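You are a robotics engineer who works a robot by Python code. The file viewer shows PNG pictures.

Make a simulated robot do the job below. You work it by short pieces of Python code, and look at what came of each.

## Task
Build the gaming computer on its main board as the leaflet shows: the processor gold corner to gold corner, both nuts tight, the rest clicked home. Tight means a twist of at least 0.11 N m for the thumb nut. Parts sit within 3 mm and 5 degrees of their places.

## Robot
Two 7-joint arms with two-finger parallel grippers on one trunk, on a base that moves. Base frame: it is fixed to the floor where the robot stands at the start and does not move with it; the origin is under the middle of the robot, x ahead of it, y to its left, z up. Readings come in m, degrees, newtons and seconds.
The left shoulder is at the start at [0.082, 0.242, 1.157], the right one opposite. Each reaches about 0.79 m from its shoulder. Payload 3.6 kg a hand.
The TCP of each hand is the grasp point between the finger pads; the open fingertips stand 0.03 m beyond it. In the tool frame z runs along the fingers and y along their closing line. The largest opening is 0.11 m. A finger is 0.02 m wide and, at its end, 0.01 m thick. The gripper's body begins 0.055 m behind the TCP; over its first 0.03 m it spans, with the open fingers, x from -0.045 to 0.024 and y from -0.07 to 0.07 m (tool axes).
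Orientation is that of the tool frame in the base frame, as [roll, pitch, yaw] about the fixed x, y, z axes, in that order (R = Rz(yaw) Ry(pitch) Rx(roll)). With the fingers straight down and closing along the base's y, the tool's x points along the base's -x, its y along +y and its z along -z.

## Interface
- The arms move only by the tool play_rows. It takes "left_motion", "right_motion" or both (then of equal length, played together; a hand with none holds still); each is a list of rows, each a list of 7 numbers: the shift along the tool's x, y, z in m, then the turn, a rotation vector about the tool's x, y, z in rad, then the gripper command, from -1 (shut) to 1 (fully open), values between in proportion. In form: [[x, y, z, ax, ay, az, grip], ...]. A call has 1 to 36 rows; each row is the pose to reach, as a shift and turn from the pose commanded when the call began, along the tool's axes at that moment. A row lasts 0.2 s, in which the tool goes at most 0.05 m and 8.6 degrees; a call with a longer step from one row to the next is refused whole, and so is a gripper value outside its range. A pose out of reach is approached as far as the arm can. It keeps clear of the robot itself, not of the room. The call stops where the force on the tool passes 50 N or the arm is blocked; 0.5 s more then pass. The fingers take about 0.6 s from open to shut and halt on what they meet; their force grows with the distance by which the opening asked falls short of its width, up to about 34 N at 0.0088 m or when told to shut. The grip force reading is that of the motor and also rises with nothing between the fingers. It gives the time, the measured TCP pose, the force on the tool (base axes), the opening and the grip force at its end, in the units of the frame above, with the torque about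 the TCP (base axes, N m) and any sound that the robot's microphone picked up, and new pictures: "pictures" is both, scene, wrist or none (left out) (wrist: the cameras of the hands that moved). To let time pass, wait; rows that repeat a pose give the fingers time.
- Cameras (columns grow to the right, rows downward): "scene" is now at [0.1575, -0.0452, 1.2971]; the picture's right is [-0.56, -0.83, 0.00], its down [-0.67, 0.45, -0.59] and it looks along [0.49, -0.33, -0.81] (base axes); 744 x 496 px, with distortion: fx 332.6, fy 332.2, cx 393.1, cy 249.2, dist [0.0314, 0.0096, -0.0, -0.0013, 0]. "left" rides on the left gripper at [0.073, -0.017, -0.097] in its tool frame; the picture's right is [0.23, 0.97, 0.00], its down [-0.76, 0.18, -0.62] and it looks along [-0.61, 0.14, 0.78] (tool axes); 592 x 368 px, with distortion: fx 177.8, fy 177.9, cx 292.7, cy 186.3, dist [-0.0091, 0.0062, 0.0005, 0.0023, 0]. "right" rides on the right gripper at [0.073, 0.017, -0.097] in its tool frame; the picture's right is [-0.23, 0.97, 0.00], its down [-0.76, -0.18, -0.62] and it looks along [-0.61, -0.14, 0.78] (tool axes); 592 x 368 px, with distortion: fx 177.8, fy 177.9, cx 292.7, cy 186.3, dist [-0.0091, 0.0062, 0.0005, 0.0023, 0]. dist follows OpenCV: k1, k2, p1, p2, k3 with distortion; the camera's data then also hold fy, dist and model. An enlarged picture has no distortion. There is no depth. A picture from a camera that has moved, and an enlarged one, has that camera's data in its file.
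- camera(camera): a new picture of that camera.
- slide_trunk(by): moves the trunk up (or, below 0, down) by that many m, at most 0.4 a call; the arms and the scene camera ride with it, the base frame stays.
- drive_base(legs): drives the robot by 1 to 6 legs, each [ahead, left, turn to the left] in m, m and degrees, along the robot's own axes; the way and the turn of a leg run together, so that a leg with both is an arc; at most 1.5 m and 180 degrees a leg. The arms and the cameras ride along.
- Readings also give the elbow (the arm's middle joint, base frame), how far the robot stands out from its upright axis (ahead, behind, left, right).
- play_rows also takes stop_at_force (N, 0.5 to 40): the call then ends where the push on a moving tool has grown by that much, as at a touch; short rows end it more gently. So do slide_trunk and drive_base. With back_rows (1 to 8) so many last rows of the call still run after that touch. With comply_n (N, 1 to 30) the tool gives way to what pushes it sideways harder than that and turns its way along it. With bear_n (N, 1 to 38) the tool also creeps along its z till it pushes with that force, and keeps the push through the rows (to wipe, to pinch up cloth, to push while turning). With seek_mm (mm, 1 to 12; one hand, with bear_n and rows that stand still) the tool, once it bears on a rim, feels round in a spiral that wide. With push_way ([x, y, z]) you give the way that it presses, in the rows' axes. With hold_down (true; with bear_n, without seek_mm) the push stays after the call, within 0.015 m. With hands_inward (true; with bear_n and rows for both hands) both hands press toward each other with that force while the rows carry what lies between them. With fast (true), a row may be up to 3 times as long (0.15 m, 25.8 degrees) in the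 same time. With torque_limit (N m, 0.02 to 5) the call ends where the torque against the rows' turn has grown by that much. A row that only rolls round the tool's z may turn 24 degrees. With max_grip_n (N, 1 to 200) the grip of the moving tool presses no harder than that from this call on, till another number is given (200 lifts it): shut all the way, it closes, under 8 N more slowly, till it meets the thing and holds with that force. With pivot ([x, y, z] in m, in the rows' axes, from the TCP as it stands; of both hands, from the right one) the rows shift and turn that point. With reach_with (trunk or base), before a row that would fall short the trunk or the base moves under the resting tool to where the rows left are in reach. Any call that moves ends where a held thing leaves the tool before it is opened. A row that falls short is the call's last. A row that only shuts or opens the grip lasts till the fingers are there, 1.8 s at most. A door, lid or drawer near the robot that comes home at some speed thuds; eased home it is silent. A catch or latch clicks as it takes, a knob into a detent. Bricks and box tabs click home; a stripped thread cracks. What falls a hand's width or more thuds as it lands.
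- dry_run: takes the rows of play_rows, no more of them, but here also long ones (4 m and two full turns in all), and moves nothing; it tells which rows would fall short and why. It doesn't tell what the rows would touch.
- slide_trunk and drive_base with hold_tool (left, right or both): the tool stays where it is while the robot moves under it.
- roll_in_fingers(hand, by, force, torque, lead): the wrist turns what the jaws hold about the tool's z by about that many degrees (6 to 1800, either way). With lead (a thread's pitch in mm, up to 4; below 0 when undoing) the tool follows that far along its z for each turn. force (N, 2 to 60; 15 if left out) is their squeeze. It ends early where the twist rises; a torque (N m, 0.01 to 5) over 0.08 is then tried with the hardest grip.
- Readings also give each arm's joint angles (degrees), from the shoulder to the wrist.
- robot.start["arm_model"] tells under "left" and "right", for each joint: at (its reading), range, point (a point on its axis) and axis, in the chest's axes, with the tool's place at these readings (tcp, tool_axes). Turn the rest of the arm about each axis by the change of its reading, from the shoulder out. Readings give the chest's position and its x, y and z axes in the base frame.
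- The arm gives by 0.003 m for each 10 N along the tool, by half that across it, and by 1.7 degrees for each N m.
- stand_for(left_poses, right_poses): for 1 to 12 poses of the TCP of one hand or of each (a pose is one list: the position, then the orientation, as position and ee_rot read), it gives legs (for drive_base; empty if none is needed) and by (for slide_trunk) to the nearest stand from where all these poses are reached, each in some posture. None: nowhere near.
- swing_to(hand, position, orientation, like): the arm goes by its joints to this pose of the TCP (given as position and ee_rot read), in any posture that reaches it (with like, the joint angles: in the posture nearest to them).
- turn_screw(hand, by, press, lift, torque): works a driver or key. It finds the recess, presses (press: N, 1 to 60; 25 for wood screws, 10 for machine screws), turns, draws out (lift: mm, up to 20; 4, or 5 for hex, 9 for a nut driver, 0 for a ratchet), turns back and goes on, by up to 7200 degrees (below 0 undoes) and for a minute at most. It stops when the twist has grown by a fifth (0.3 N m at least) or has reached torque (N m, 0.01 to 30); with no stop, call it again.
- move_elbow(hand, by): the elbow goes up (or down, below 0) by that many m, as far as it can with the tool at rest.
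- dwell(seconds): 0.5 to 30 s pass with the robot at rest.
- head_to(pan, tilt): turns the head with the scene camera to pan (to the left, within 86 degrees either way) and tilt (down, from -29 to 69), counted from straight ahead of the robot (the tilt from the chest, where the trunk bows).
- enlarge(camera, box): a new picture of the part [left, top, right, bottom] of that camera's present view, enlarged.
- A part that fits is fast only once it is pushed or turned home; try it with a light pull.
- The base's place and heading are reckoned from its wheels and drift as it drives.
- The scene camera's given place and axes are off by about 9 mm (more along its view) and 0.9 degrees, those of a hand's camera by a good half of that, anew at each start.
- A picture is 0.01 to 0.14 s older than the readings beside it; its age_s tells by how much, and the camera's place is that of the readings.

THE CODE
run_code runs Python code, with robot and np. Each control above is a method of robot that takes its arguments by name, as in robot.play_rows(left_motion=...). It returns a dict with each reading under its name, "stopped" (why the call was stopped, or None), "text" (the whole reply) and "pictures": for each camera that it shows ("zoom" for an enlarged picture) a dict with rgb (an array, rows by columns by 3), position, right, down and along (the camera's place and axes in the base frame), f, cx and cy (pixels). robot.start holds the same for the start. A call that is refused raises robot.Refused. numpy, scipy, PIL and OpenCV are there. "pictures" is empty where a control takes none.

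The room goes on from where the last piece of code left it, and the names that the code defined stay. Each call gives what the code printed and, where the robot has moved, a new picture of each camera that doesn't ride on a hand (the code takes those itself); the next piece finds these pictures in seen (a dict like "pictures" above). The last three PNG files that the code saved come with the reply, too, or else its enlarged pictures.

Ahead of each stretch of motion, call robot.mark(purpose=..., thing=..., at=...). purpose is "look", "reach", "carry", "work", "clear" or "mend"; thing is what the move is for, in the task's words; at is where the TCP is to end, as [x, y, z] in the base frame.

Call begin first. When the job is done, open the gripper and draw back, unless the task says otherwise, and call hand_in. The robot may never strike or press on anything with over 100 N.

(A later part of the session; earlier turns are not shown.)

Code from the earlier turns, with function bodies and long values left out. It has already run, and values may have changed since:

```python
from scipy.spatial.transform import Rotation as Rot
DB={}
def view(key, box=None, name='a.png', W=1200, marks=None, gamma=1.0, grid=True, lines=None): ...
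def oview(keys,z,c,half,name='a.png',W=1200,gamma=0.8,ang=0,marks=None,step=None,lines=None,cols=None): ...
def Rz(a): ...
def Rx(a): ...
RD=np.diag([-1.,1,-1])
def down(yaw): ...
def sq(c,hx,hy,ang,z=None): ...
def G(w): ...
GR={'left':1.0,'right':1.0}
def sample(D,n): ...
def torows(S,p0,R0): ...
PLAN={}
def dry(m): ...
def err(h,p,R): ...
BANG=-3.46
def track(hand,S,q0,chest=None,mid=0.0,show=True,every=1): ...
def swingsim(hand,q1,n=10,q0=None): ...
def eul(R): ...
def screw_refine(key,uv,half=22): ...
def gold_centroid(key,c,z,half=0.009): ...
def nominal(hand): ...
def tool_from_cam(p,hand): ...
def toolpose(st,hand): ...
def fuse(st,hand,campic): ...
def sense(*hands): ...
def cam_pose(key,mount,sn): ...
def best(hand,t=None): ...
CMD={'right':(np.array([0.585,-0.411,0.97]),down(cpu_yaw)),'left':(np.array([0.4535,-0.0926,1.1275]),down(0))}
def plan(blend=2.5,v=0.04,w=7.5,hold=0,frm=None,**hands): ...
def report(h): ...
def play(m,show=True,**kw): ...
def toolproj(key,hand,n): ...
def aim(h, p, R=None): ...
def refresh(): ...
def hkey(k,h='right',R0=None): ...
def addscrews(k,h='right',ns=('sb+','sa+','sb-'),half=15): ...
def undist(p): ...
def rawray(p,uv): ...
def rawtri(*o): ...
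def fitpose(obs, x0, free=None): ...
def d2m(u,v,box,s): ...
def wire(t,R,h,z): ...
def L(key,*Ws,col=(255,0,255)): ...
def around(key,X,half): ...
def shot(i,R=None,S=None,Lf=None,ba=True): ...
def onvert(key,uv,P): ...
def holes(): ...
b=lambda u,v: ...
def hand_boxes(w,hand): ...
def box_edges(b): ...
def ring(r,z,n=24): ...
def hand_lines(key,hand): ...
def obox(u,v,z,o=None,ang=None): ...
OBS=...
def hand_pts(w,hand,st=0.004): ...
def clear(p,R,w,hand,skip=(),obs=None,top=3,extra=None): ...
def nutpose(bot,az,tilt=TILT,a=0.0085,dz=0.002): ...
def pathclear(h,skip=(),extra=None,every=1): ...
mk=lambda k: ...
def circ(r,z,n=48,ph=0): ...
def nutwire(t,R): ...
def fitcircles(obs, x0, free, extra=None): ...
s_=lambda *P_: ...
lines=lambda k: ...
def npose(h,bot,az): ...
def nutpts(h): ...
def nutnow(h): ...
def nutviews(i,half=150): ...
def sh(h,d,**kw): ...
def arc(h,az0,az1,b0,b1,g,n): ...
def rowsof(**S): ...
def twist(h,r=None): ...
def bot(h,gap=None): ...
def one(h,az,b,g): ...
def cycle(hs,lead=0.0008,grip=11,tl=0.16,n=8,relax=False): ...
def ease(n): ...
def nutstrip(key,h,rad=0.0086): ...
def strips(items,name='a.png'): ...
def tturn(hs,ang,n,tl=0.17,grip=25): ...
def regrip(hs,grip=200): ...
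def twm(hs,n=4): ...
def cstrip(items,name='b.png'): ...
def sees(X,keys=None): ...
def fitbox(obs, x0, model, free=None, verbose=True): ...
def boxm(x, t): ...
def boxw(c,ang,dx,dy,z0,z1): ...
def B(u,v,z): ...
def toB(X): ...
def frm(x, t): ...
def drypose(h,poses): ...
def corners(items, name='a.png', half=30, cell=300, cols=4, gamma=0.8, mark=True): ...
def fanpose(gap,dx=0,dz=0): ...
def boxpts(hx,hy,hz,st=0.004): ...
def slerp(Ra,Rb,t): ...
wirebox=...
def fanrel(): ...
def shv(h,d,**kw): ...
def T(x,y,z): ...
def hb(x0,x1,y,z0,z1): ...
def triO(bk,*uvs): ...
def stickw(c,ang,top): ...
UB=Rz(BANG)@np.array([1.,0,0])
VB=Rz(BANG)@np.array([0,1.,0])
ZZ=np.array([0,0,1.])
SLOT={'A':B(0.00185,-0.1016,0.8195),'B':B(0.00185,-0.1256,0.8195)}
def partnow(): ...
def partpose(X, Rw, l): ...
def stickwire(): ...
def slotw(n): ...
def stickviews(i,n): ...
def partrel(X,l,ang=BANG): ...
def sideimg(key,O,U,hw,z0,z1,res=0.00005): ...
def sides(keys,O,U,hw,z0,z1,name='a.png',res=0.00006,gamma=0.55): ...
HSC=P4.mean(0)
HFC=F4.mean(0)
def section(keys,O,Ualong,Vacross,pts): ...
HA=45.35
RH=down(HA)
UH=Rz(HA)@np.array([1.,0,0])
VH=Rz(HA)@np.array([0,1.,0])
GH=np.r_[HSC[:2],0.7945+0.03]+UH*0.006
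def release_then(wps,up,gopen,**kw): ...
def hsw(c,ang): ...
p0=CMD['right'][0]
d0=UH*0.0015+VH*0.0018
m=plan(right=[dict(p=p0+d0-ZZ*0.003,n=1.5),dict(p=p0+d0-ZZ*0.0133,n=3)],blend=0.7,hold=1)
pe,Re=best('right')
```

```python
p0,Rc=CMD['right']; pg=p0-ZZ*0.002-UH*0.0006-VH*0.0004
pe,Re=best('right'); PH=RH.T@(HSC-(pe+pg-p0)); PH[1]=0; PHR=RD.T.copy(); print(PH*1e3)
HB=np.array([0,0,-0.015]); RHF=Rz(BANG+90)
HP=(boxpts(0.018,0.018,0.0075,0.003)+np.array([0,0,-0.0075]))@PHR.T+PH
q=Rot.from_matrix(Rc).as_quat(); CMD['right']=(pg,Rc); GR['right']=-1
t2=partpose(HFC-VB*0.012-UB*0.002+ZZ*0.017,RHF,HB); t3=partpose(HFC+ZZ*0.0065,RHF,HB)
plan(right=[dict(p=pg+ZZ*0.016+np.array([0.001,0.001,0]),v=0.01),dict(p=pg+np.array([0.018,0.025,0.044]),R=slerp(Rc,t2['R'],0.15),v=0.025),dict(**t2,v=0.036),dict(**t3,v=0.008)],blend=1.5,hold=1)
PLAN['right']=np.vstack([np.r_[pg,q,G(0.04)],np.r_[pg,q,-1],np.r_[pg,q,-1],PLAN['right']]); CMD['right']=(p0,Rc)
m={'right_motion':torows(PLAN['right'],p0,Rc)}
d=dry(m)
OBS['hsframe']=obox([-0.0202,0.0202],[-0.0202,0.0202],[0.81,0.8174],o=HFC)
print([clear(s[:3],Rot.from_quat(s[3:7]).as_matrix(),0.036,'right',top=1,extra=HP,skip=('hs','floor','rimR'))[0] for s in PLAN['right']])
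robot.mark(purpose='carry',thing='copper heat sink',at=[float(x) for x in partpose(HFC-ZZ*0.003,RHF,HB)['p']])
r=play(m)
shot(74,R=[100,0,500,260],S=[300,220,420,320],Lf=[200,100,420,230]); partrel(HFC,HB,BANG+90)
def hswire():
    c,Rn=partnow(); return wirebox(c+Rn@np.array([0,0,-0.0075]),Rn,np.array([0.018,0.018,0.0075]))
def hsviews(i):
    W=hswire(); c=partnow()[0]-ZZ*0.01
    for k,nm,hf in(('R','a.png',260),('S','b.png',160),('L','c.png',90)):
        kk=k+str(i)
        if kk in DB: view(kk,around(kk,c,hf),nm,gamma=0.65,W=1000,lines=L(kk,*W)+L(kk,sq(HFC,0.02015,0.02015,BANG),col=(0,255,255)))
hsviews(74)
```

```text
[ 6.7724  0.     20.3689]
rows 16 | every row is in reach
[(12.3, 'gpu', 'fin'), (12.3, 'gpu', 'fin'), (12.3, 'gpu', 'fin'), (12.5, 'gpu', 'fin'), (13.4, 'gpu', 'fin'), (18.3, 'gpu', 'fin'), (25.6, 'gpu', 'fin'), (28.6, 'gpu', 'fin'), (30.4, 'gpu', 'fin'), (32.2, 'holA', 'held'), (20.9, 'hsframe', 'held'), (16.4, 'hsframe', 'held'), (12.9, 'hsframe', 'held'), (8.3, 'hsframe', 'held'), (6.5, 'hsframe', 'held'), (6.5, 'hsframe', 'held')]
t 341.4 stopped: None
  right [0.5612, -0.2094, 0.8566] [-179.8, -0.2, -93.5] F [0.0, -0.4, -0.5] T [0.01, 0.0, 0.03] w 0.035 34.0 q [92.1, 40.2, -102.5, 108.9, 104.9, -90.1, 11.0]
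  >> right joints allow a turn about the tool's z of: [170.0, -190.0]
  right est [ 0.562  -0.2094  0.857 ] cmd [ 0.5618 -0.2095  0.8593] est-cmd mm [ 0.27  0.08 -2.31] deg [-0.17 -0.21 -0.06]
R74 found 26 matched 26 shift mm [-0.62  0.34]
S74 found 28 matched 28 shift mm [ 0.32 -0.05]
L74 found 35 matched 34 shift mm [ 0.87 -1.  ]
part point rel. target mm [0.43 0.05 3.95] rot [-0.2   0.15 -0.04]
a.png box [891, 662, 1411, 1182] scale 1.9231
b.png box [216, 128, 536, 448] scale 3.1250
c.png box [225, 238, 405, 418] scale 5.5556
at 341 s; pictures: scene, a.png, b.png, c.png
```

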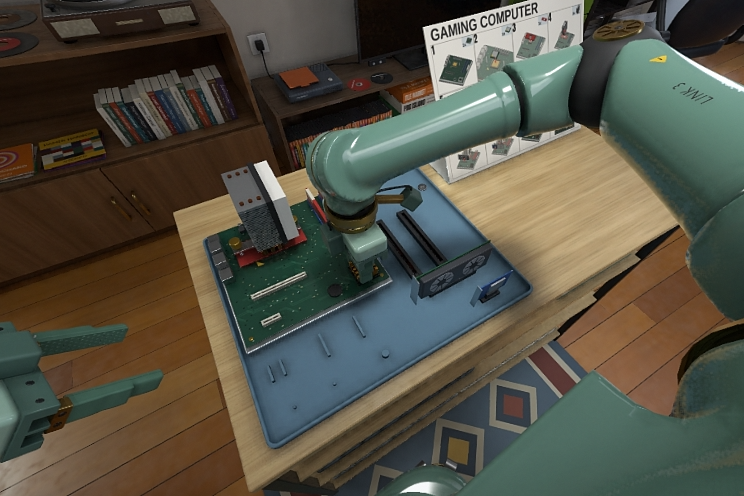

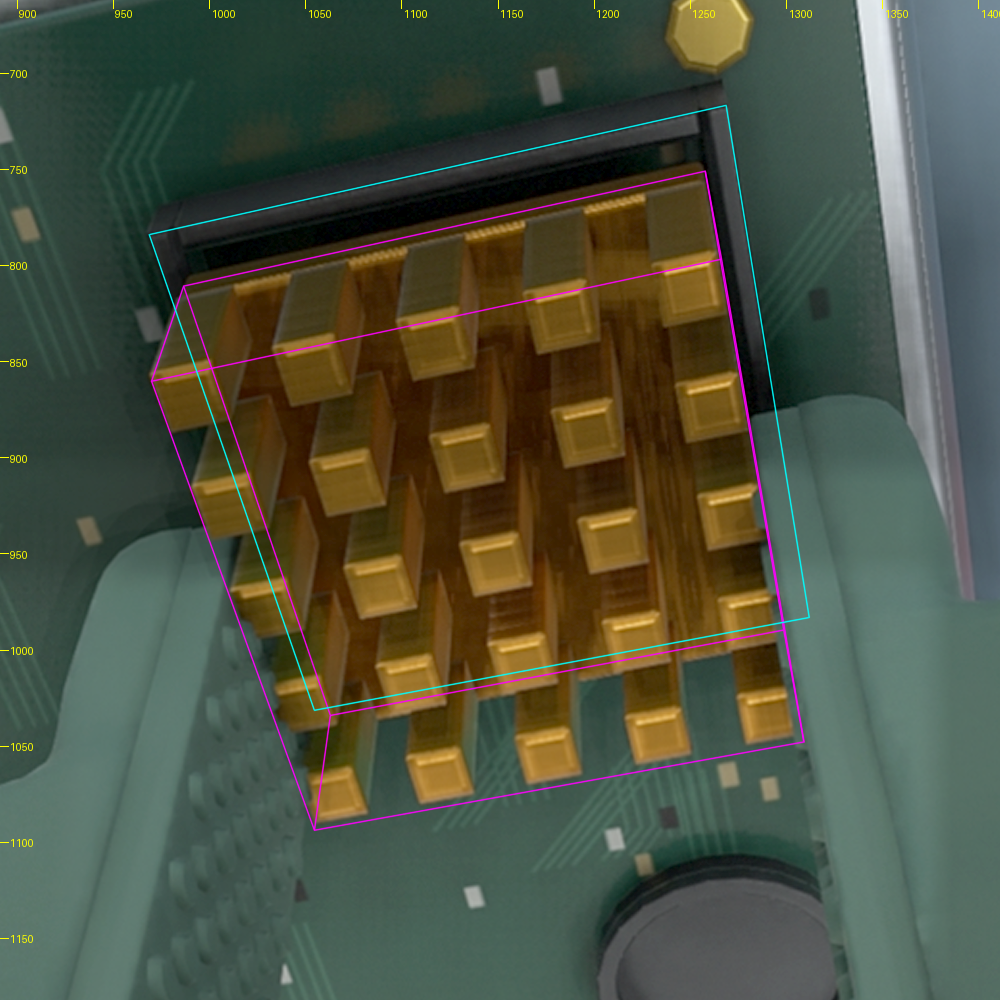

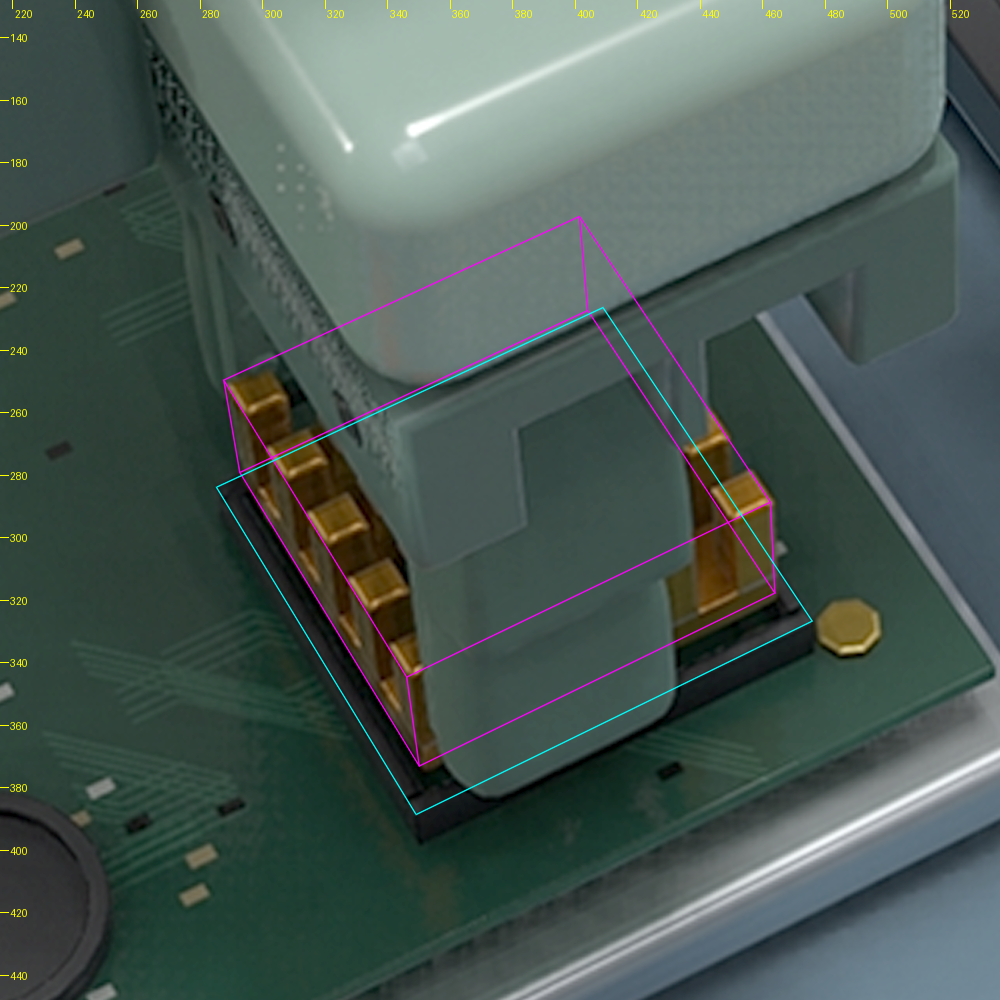

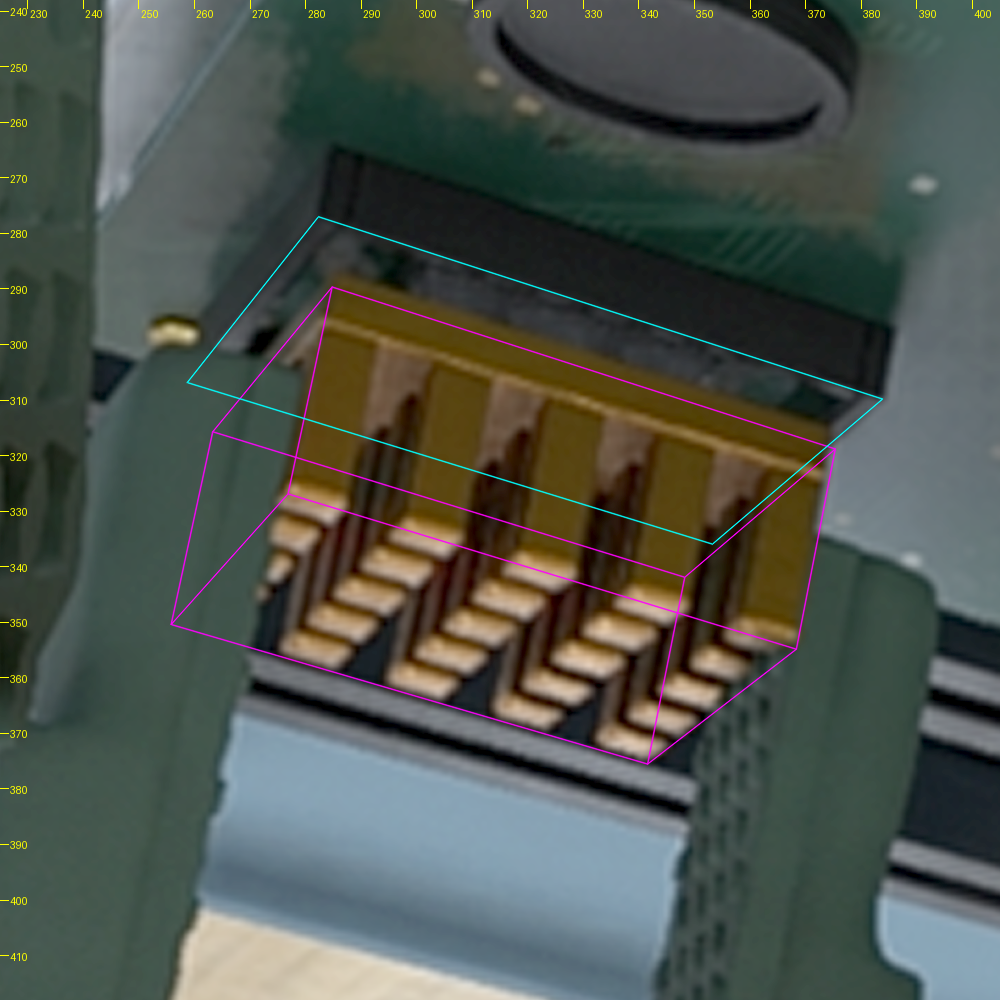

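```python
PH=PH+np.array([0.00025,0,0.0006])
robot.mark(purpose='work',thing='copper heat sink',at=[float(x) for x in CMD['right'][0]-ZZ*0.0062])
m=plan(right=[shv('right',-ZZ*0.0105-VB*0.0002,n=7)],blend=0.5,hold=2)
r=play(m,stop_at_force=14); print(r.get('right_mean force'))
shot(75,R=[100,0,500,260],S=[300,220,420,320],Lf=[200,100,420,230]); partrel(HFC,HB,BANG+90); hsviews(75)
```

```text
t 343.7 stopped: stopped in row 9 (right hand): the force on the tool changed by as much as was asked; the commanded pose now lies on the row's line, as far along as the tool got
  right [0.562, -0.2084, 0.8536] [-179.7, -0.2, -93.6] F [-0.8, -0.3, -0.4] T [0.0, -0.01, -0.03] w 0.035 34.2 q [91.7, 40.2, -102.5, 108.8, 104.3, -89.9, 10.9]
  >> right joints allow a turn about the tool's z of: [170.0, -190.0]
  >> stopped in row 9 (right hand): the force on the tool changed by as much as was asked; the commanded pose now lies on the row's line, as far along as the tool got
  right est [ 0.5619 -0.2089  0.8548] cmd [ 0.5617 -0.2097  0.8488] est-cmd mm [0.16 0.83 6.  ] deg [-0.07 -0.34 -0.13]
  !! stopped; CMD to be re-estimated
None
R75 found 27 matched 27 shift mm [-0.33 -0.54]
S75 found 27 matched 27 shift mm [ 0.33 -0.03]
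L75 found 33 matched 32 shift mm [0.13 0.12]
part point rel. target mm [-0.13 -0.1   1.26] rot [-0.36  0.05 -0.1 ]
a.png box [890, 658, 1410, 1178] scale 1.9231
b.png box [218, 132, 538, 452] scale 3.1250
c.png box [228, 226, 408, 406] scale 5.5556
at 344 s; pictures: scene, a.png, b.png, c.png
```

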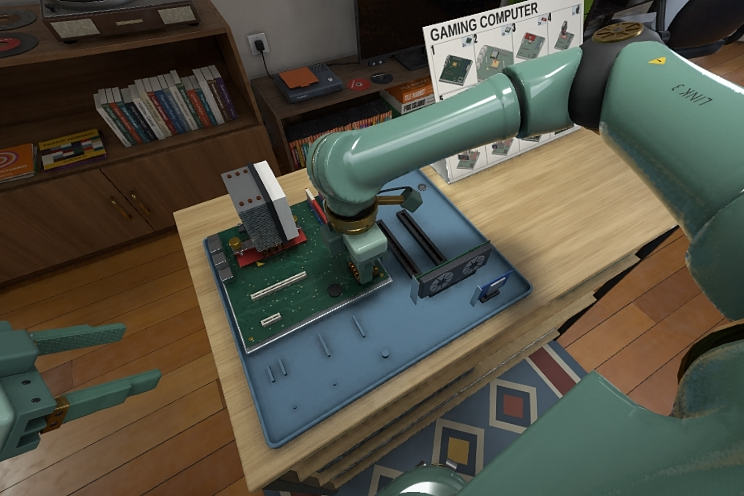

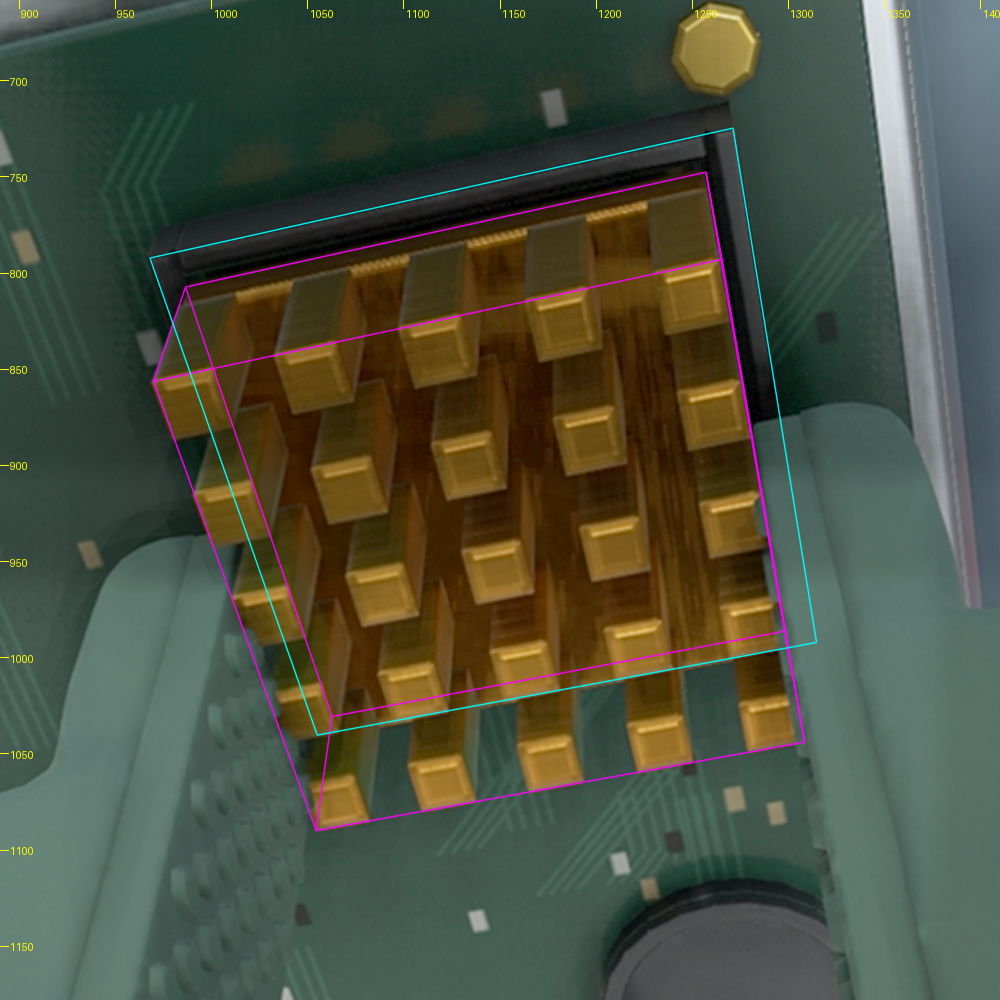

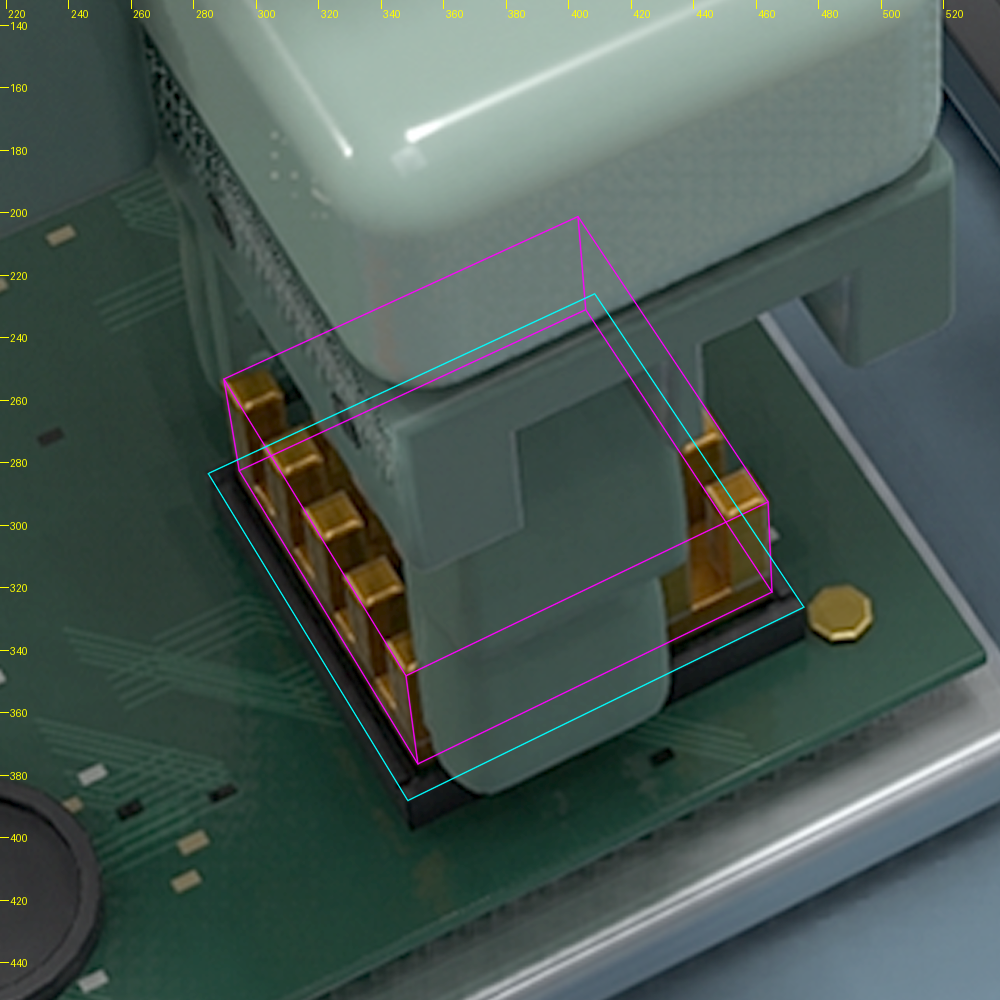

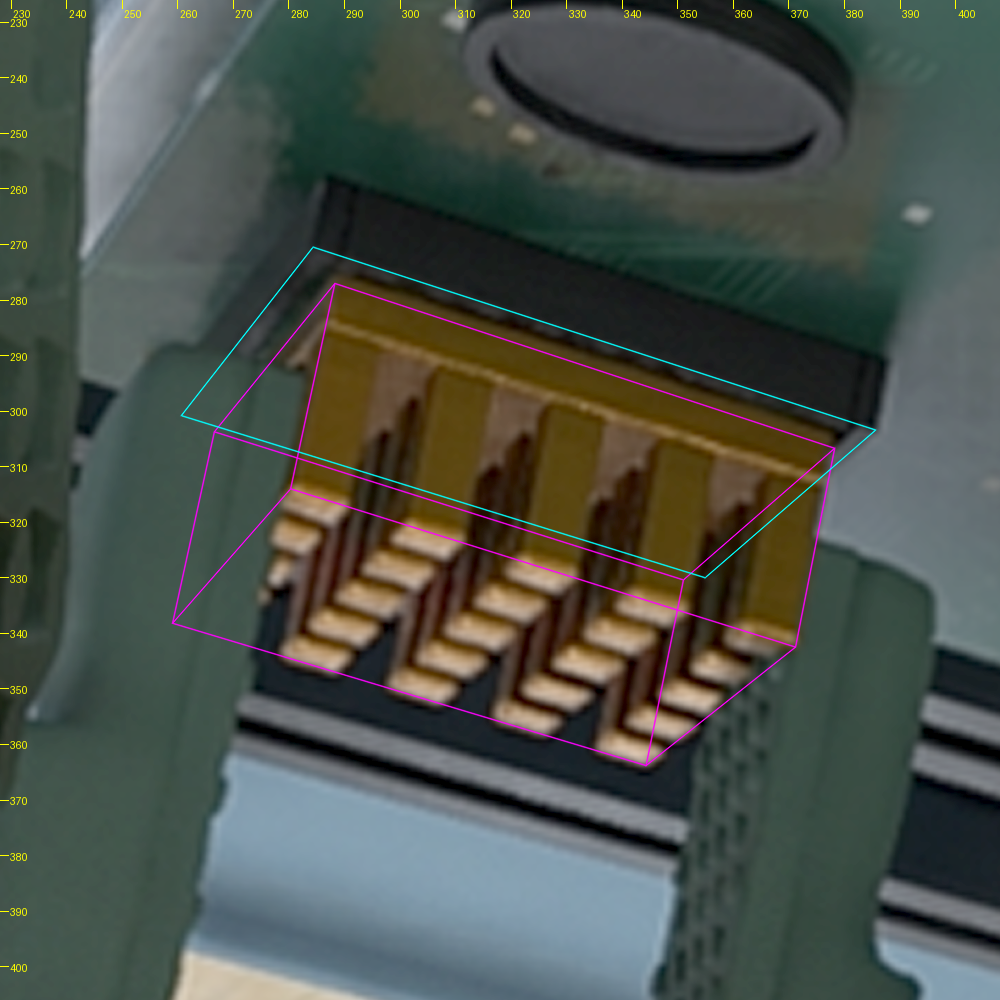

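```python
pe,Re=best('right'); CMD['right']=(pe+ZZ*0.001,Re.copy())
c,Rn=partnow(); print(c)
oview(['R75','R75','S75','S75'],[0.8174,0.8335,0.8174,0.8335],HFC,(0.024,0.024),'a.png',W=1100,cols=2,gamma=0.5,ang=BANG,step=2)
oview(['R74','R55','R75'],0.8174,HFC-VB*0.018,(0.024,0.006),'b.png',W=1100,cols=3,gamma=0.45,ang=BANG,step=2)
sides(['L74','L75'],HFC+VB*0.018,UB,0.024,0.811,0.836,res=0.00005,name='c.png')
```

```text
[ 0.5613 -0.2164  0.8337]
a.png mm/px 0.0960 cell 500 500 centre [ 0.5613 -0.2163]
b.png mm/px 0.0480 cell 250 1000 centre [ 0.5603 -0.2342]
at 344 s; pictures: a.png, b.png, c.png
```

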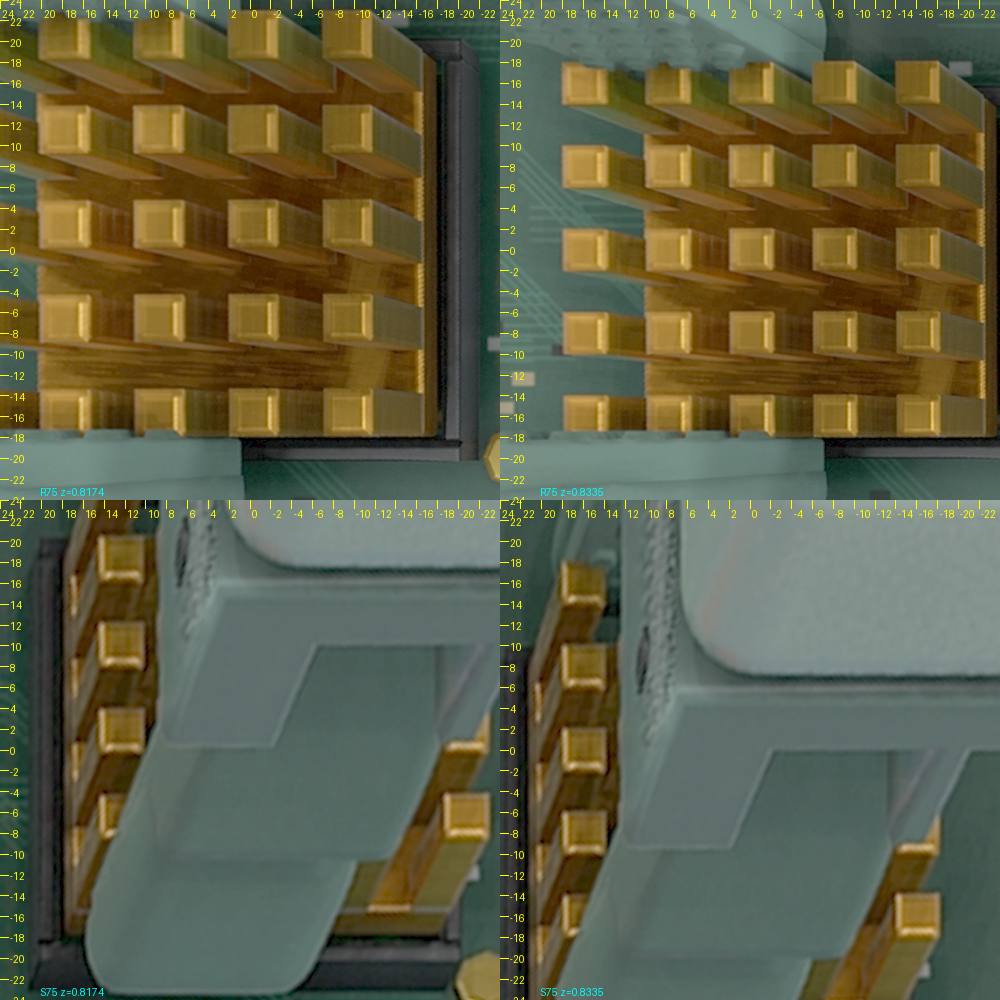

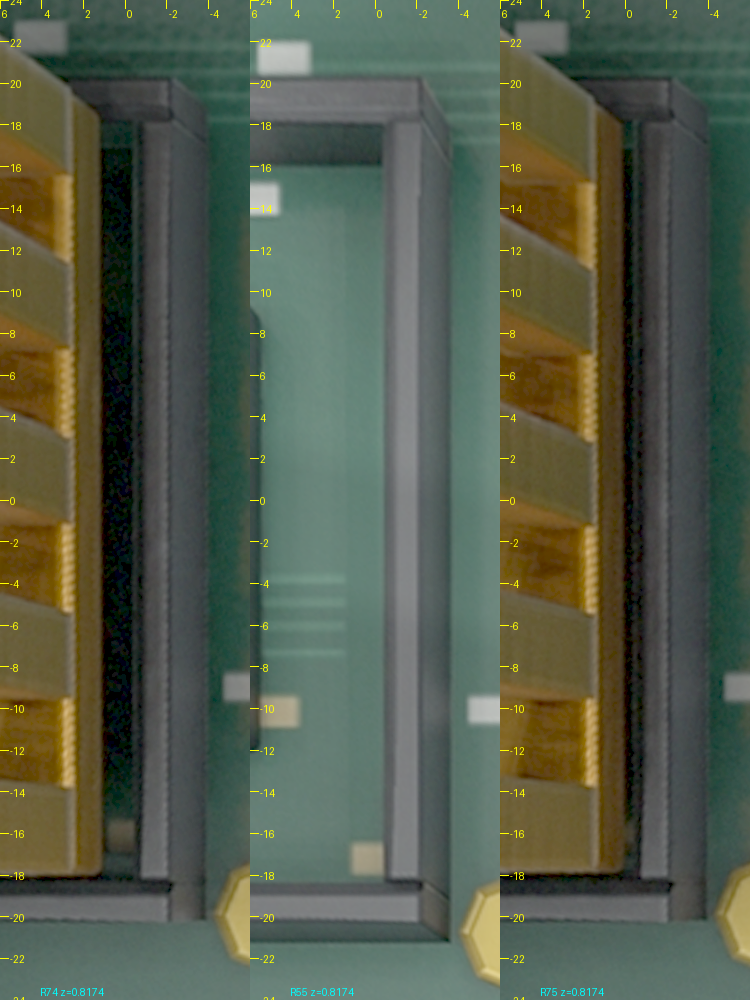

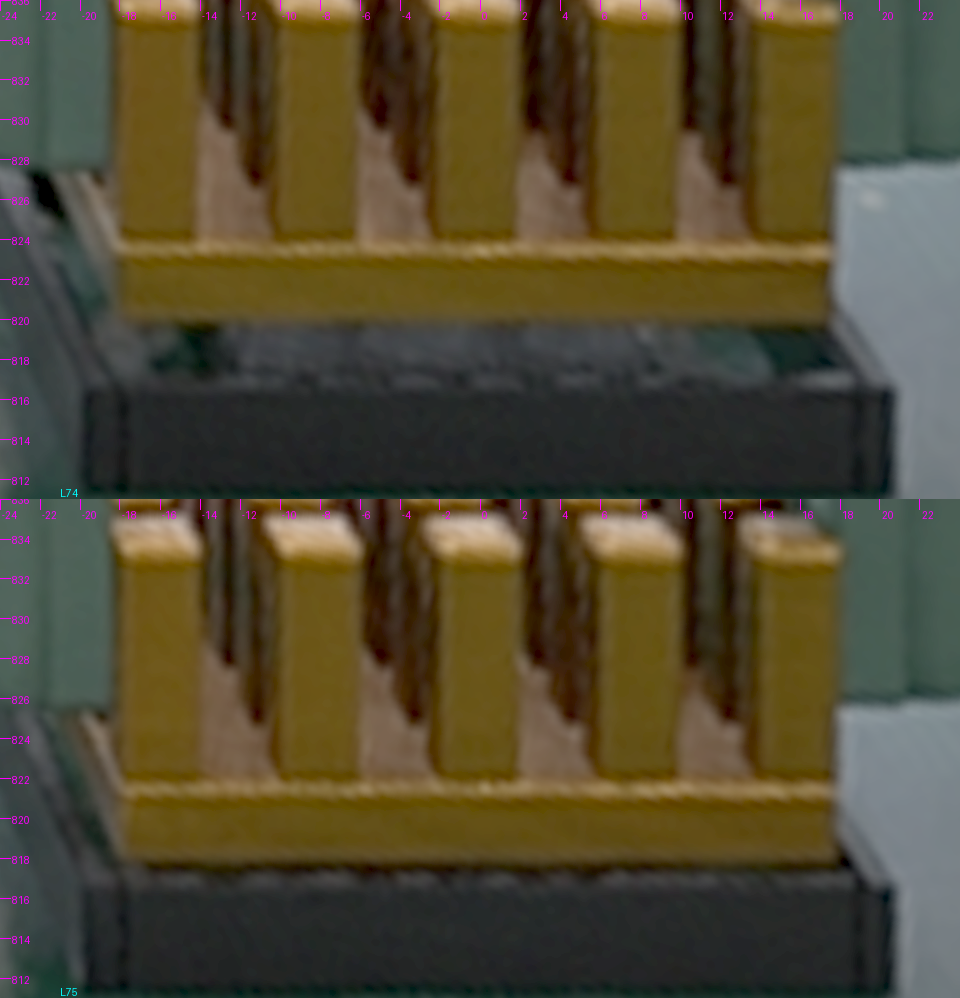

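```python
m=plan(right=[shv('right',-ZZ*0.006,n=5)],blend=0.5,hold=2)
r=play(m); print(r.get('right_mean force'))
shot(76,R=[100,0,500,260],S=[300,220,420,320],Lf=[200,100,420,230]); partrel(HFC,HB,BANG+90)
def hschk(i,ztop):
    oview(['R%d'%i,'R%d'%i,'S%d'%i,'S%d'%i],[0.8174,ztop,0.8174,ztop],HFC,(0.024,0.024),'a.png',W=1100,cols=2,gamma=0.5,ang=BANG,step=2)
    sides(['L%d'%(i-1),'L%d'%i],HFC+VB*0.018,UB,0.024,0.811,0.836,res=0.00005,name='c.png')
hschk(76,partnow()[0][2]-0.0002)
```

```text
t 345.4 stopped: None
  right [0.5615, -0.2099, 0.852] [-179.7, -0.1, -93.5] F [-1.4, -1.9, 8.7] T [-0.03, 0.06, -0.06] w 0.035 34.5 q [91.3, 40.0, -102.5, 108.4, 104.1, -89.7, 10.7]
  >> right joints allow a turn about the tool's z of: [170.0, -180.0]
  >> heard: snap
  right est [ 0.5614 -0.2096  0.852 ] cmd [ 0.5616 -0.2093  0.8497] est-cmd mm [-0.22 -0.27  2.34] deg [-0.04  0.06  0.02]
[-1.74, -1.27, 9.25]
R76 found 27 matched 27 shift mm [0.36 0.45]
S76 found 25 matched 25 shift mm [ 0.28 -0.02]
L76 found 36 matched 35 shift mm [0.2  0.26]
part point rel. target mm [-0.06 -0.04 -1.2 ] rot [-0.3   0.1  -0.13]
a.png mm/px 0.0960 cell 500 500 centre [ 0.5613 -0.2163]
at 345 s; pictures: scene, a.png, c.png
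```

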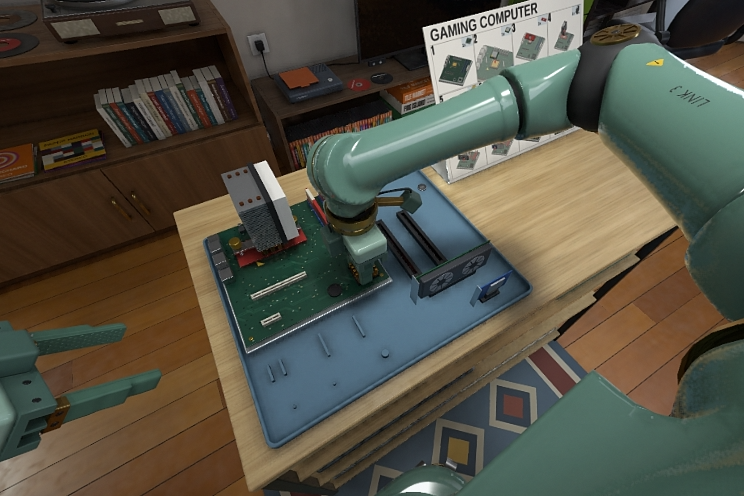

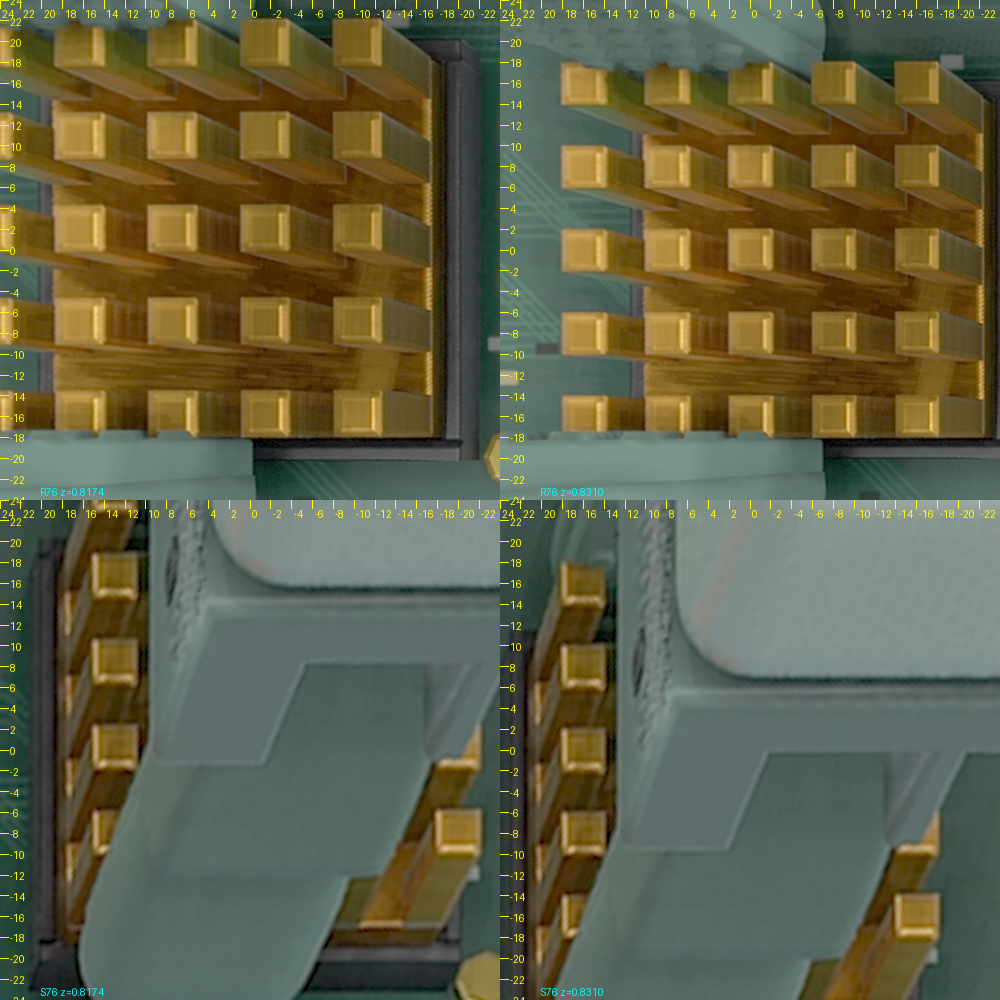

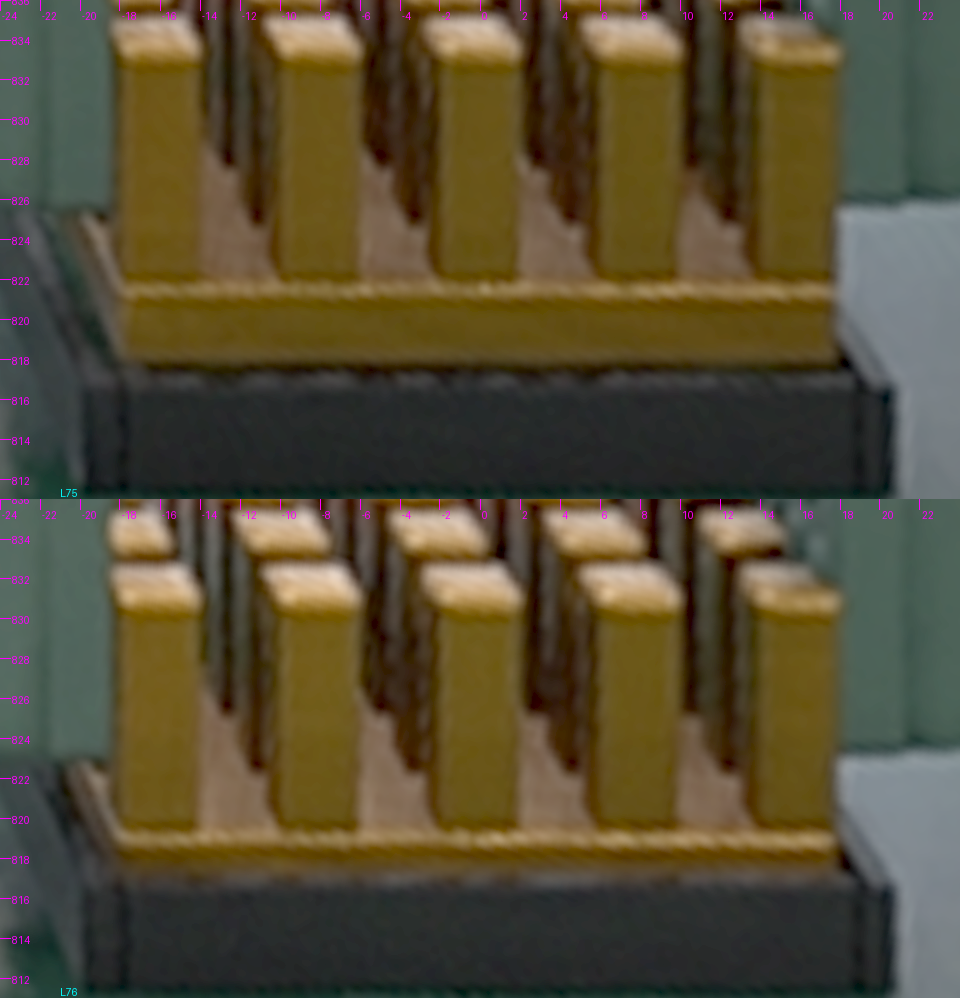

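```python
m=plan(right=[shv('right',-ZZ*0.003,n=2)],blend=0.5,hold=1)
r=play(m)
shot(77,R=[100,0,500,260],S=[300,165,450,320],Lf=[200,100,420,230]); partrel(HFC,HB,BANG+90)
import linecache,re
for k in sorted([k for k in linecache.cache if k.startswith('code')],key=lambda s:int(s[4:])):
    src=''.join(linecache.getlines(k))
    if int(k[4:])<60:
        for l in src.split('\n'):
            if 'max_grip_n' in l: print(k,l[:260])
bk=oview(['R18','R19','R3','S77'],0.7917,[0.695,-0.445],(0.022,0.026),'a.png',W=1200,cols=2,gamma=0.7,step=5)
bk2=oview(['R76','R55','R46','S77'],0.8160,[0.5565,-0.158],(0.016,0.016),'b.png',W=1000,cols=2,gamma=0.55,step=2)
view('R76',around('R76',[0.5565,-0.158,0.815],100),'c.png',gamma=0.55,W=900)
```

```text
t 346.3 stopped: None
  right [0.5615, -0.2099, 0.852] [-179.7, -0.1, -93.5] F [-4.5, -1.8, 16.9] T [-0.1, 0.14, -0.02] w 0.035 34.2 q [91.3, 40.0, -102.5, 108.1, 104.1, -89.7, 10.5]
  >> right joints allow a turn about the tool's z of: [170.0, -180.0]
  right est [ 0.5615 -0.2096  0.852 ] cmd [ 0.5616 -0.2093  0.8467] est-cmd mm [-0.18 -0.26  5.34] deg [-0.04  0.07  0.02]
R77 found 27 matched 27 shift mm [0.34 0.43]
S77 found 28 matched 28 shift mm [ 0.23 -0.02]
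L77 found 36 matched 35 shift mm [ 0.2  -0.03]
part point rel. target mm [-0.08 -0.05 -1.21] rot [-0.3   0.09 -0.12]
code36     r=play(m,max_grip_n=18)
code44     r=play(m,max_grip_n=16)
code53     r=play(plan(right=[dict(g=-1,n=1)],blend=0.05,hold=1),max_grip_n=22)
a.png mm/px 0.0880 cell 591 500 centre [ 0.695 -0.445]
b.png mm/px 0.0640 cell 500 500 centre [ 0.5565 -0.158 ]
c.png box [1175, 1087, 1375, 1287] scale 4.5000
at 346 s; pictures: scene, a.png, b.png, c.png
```

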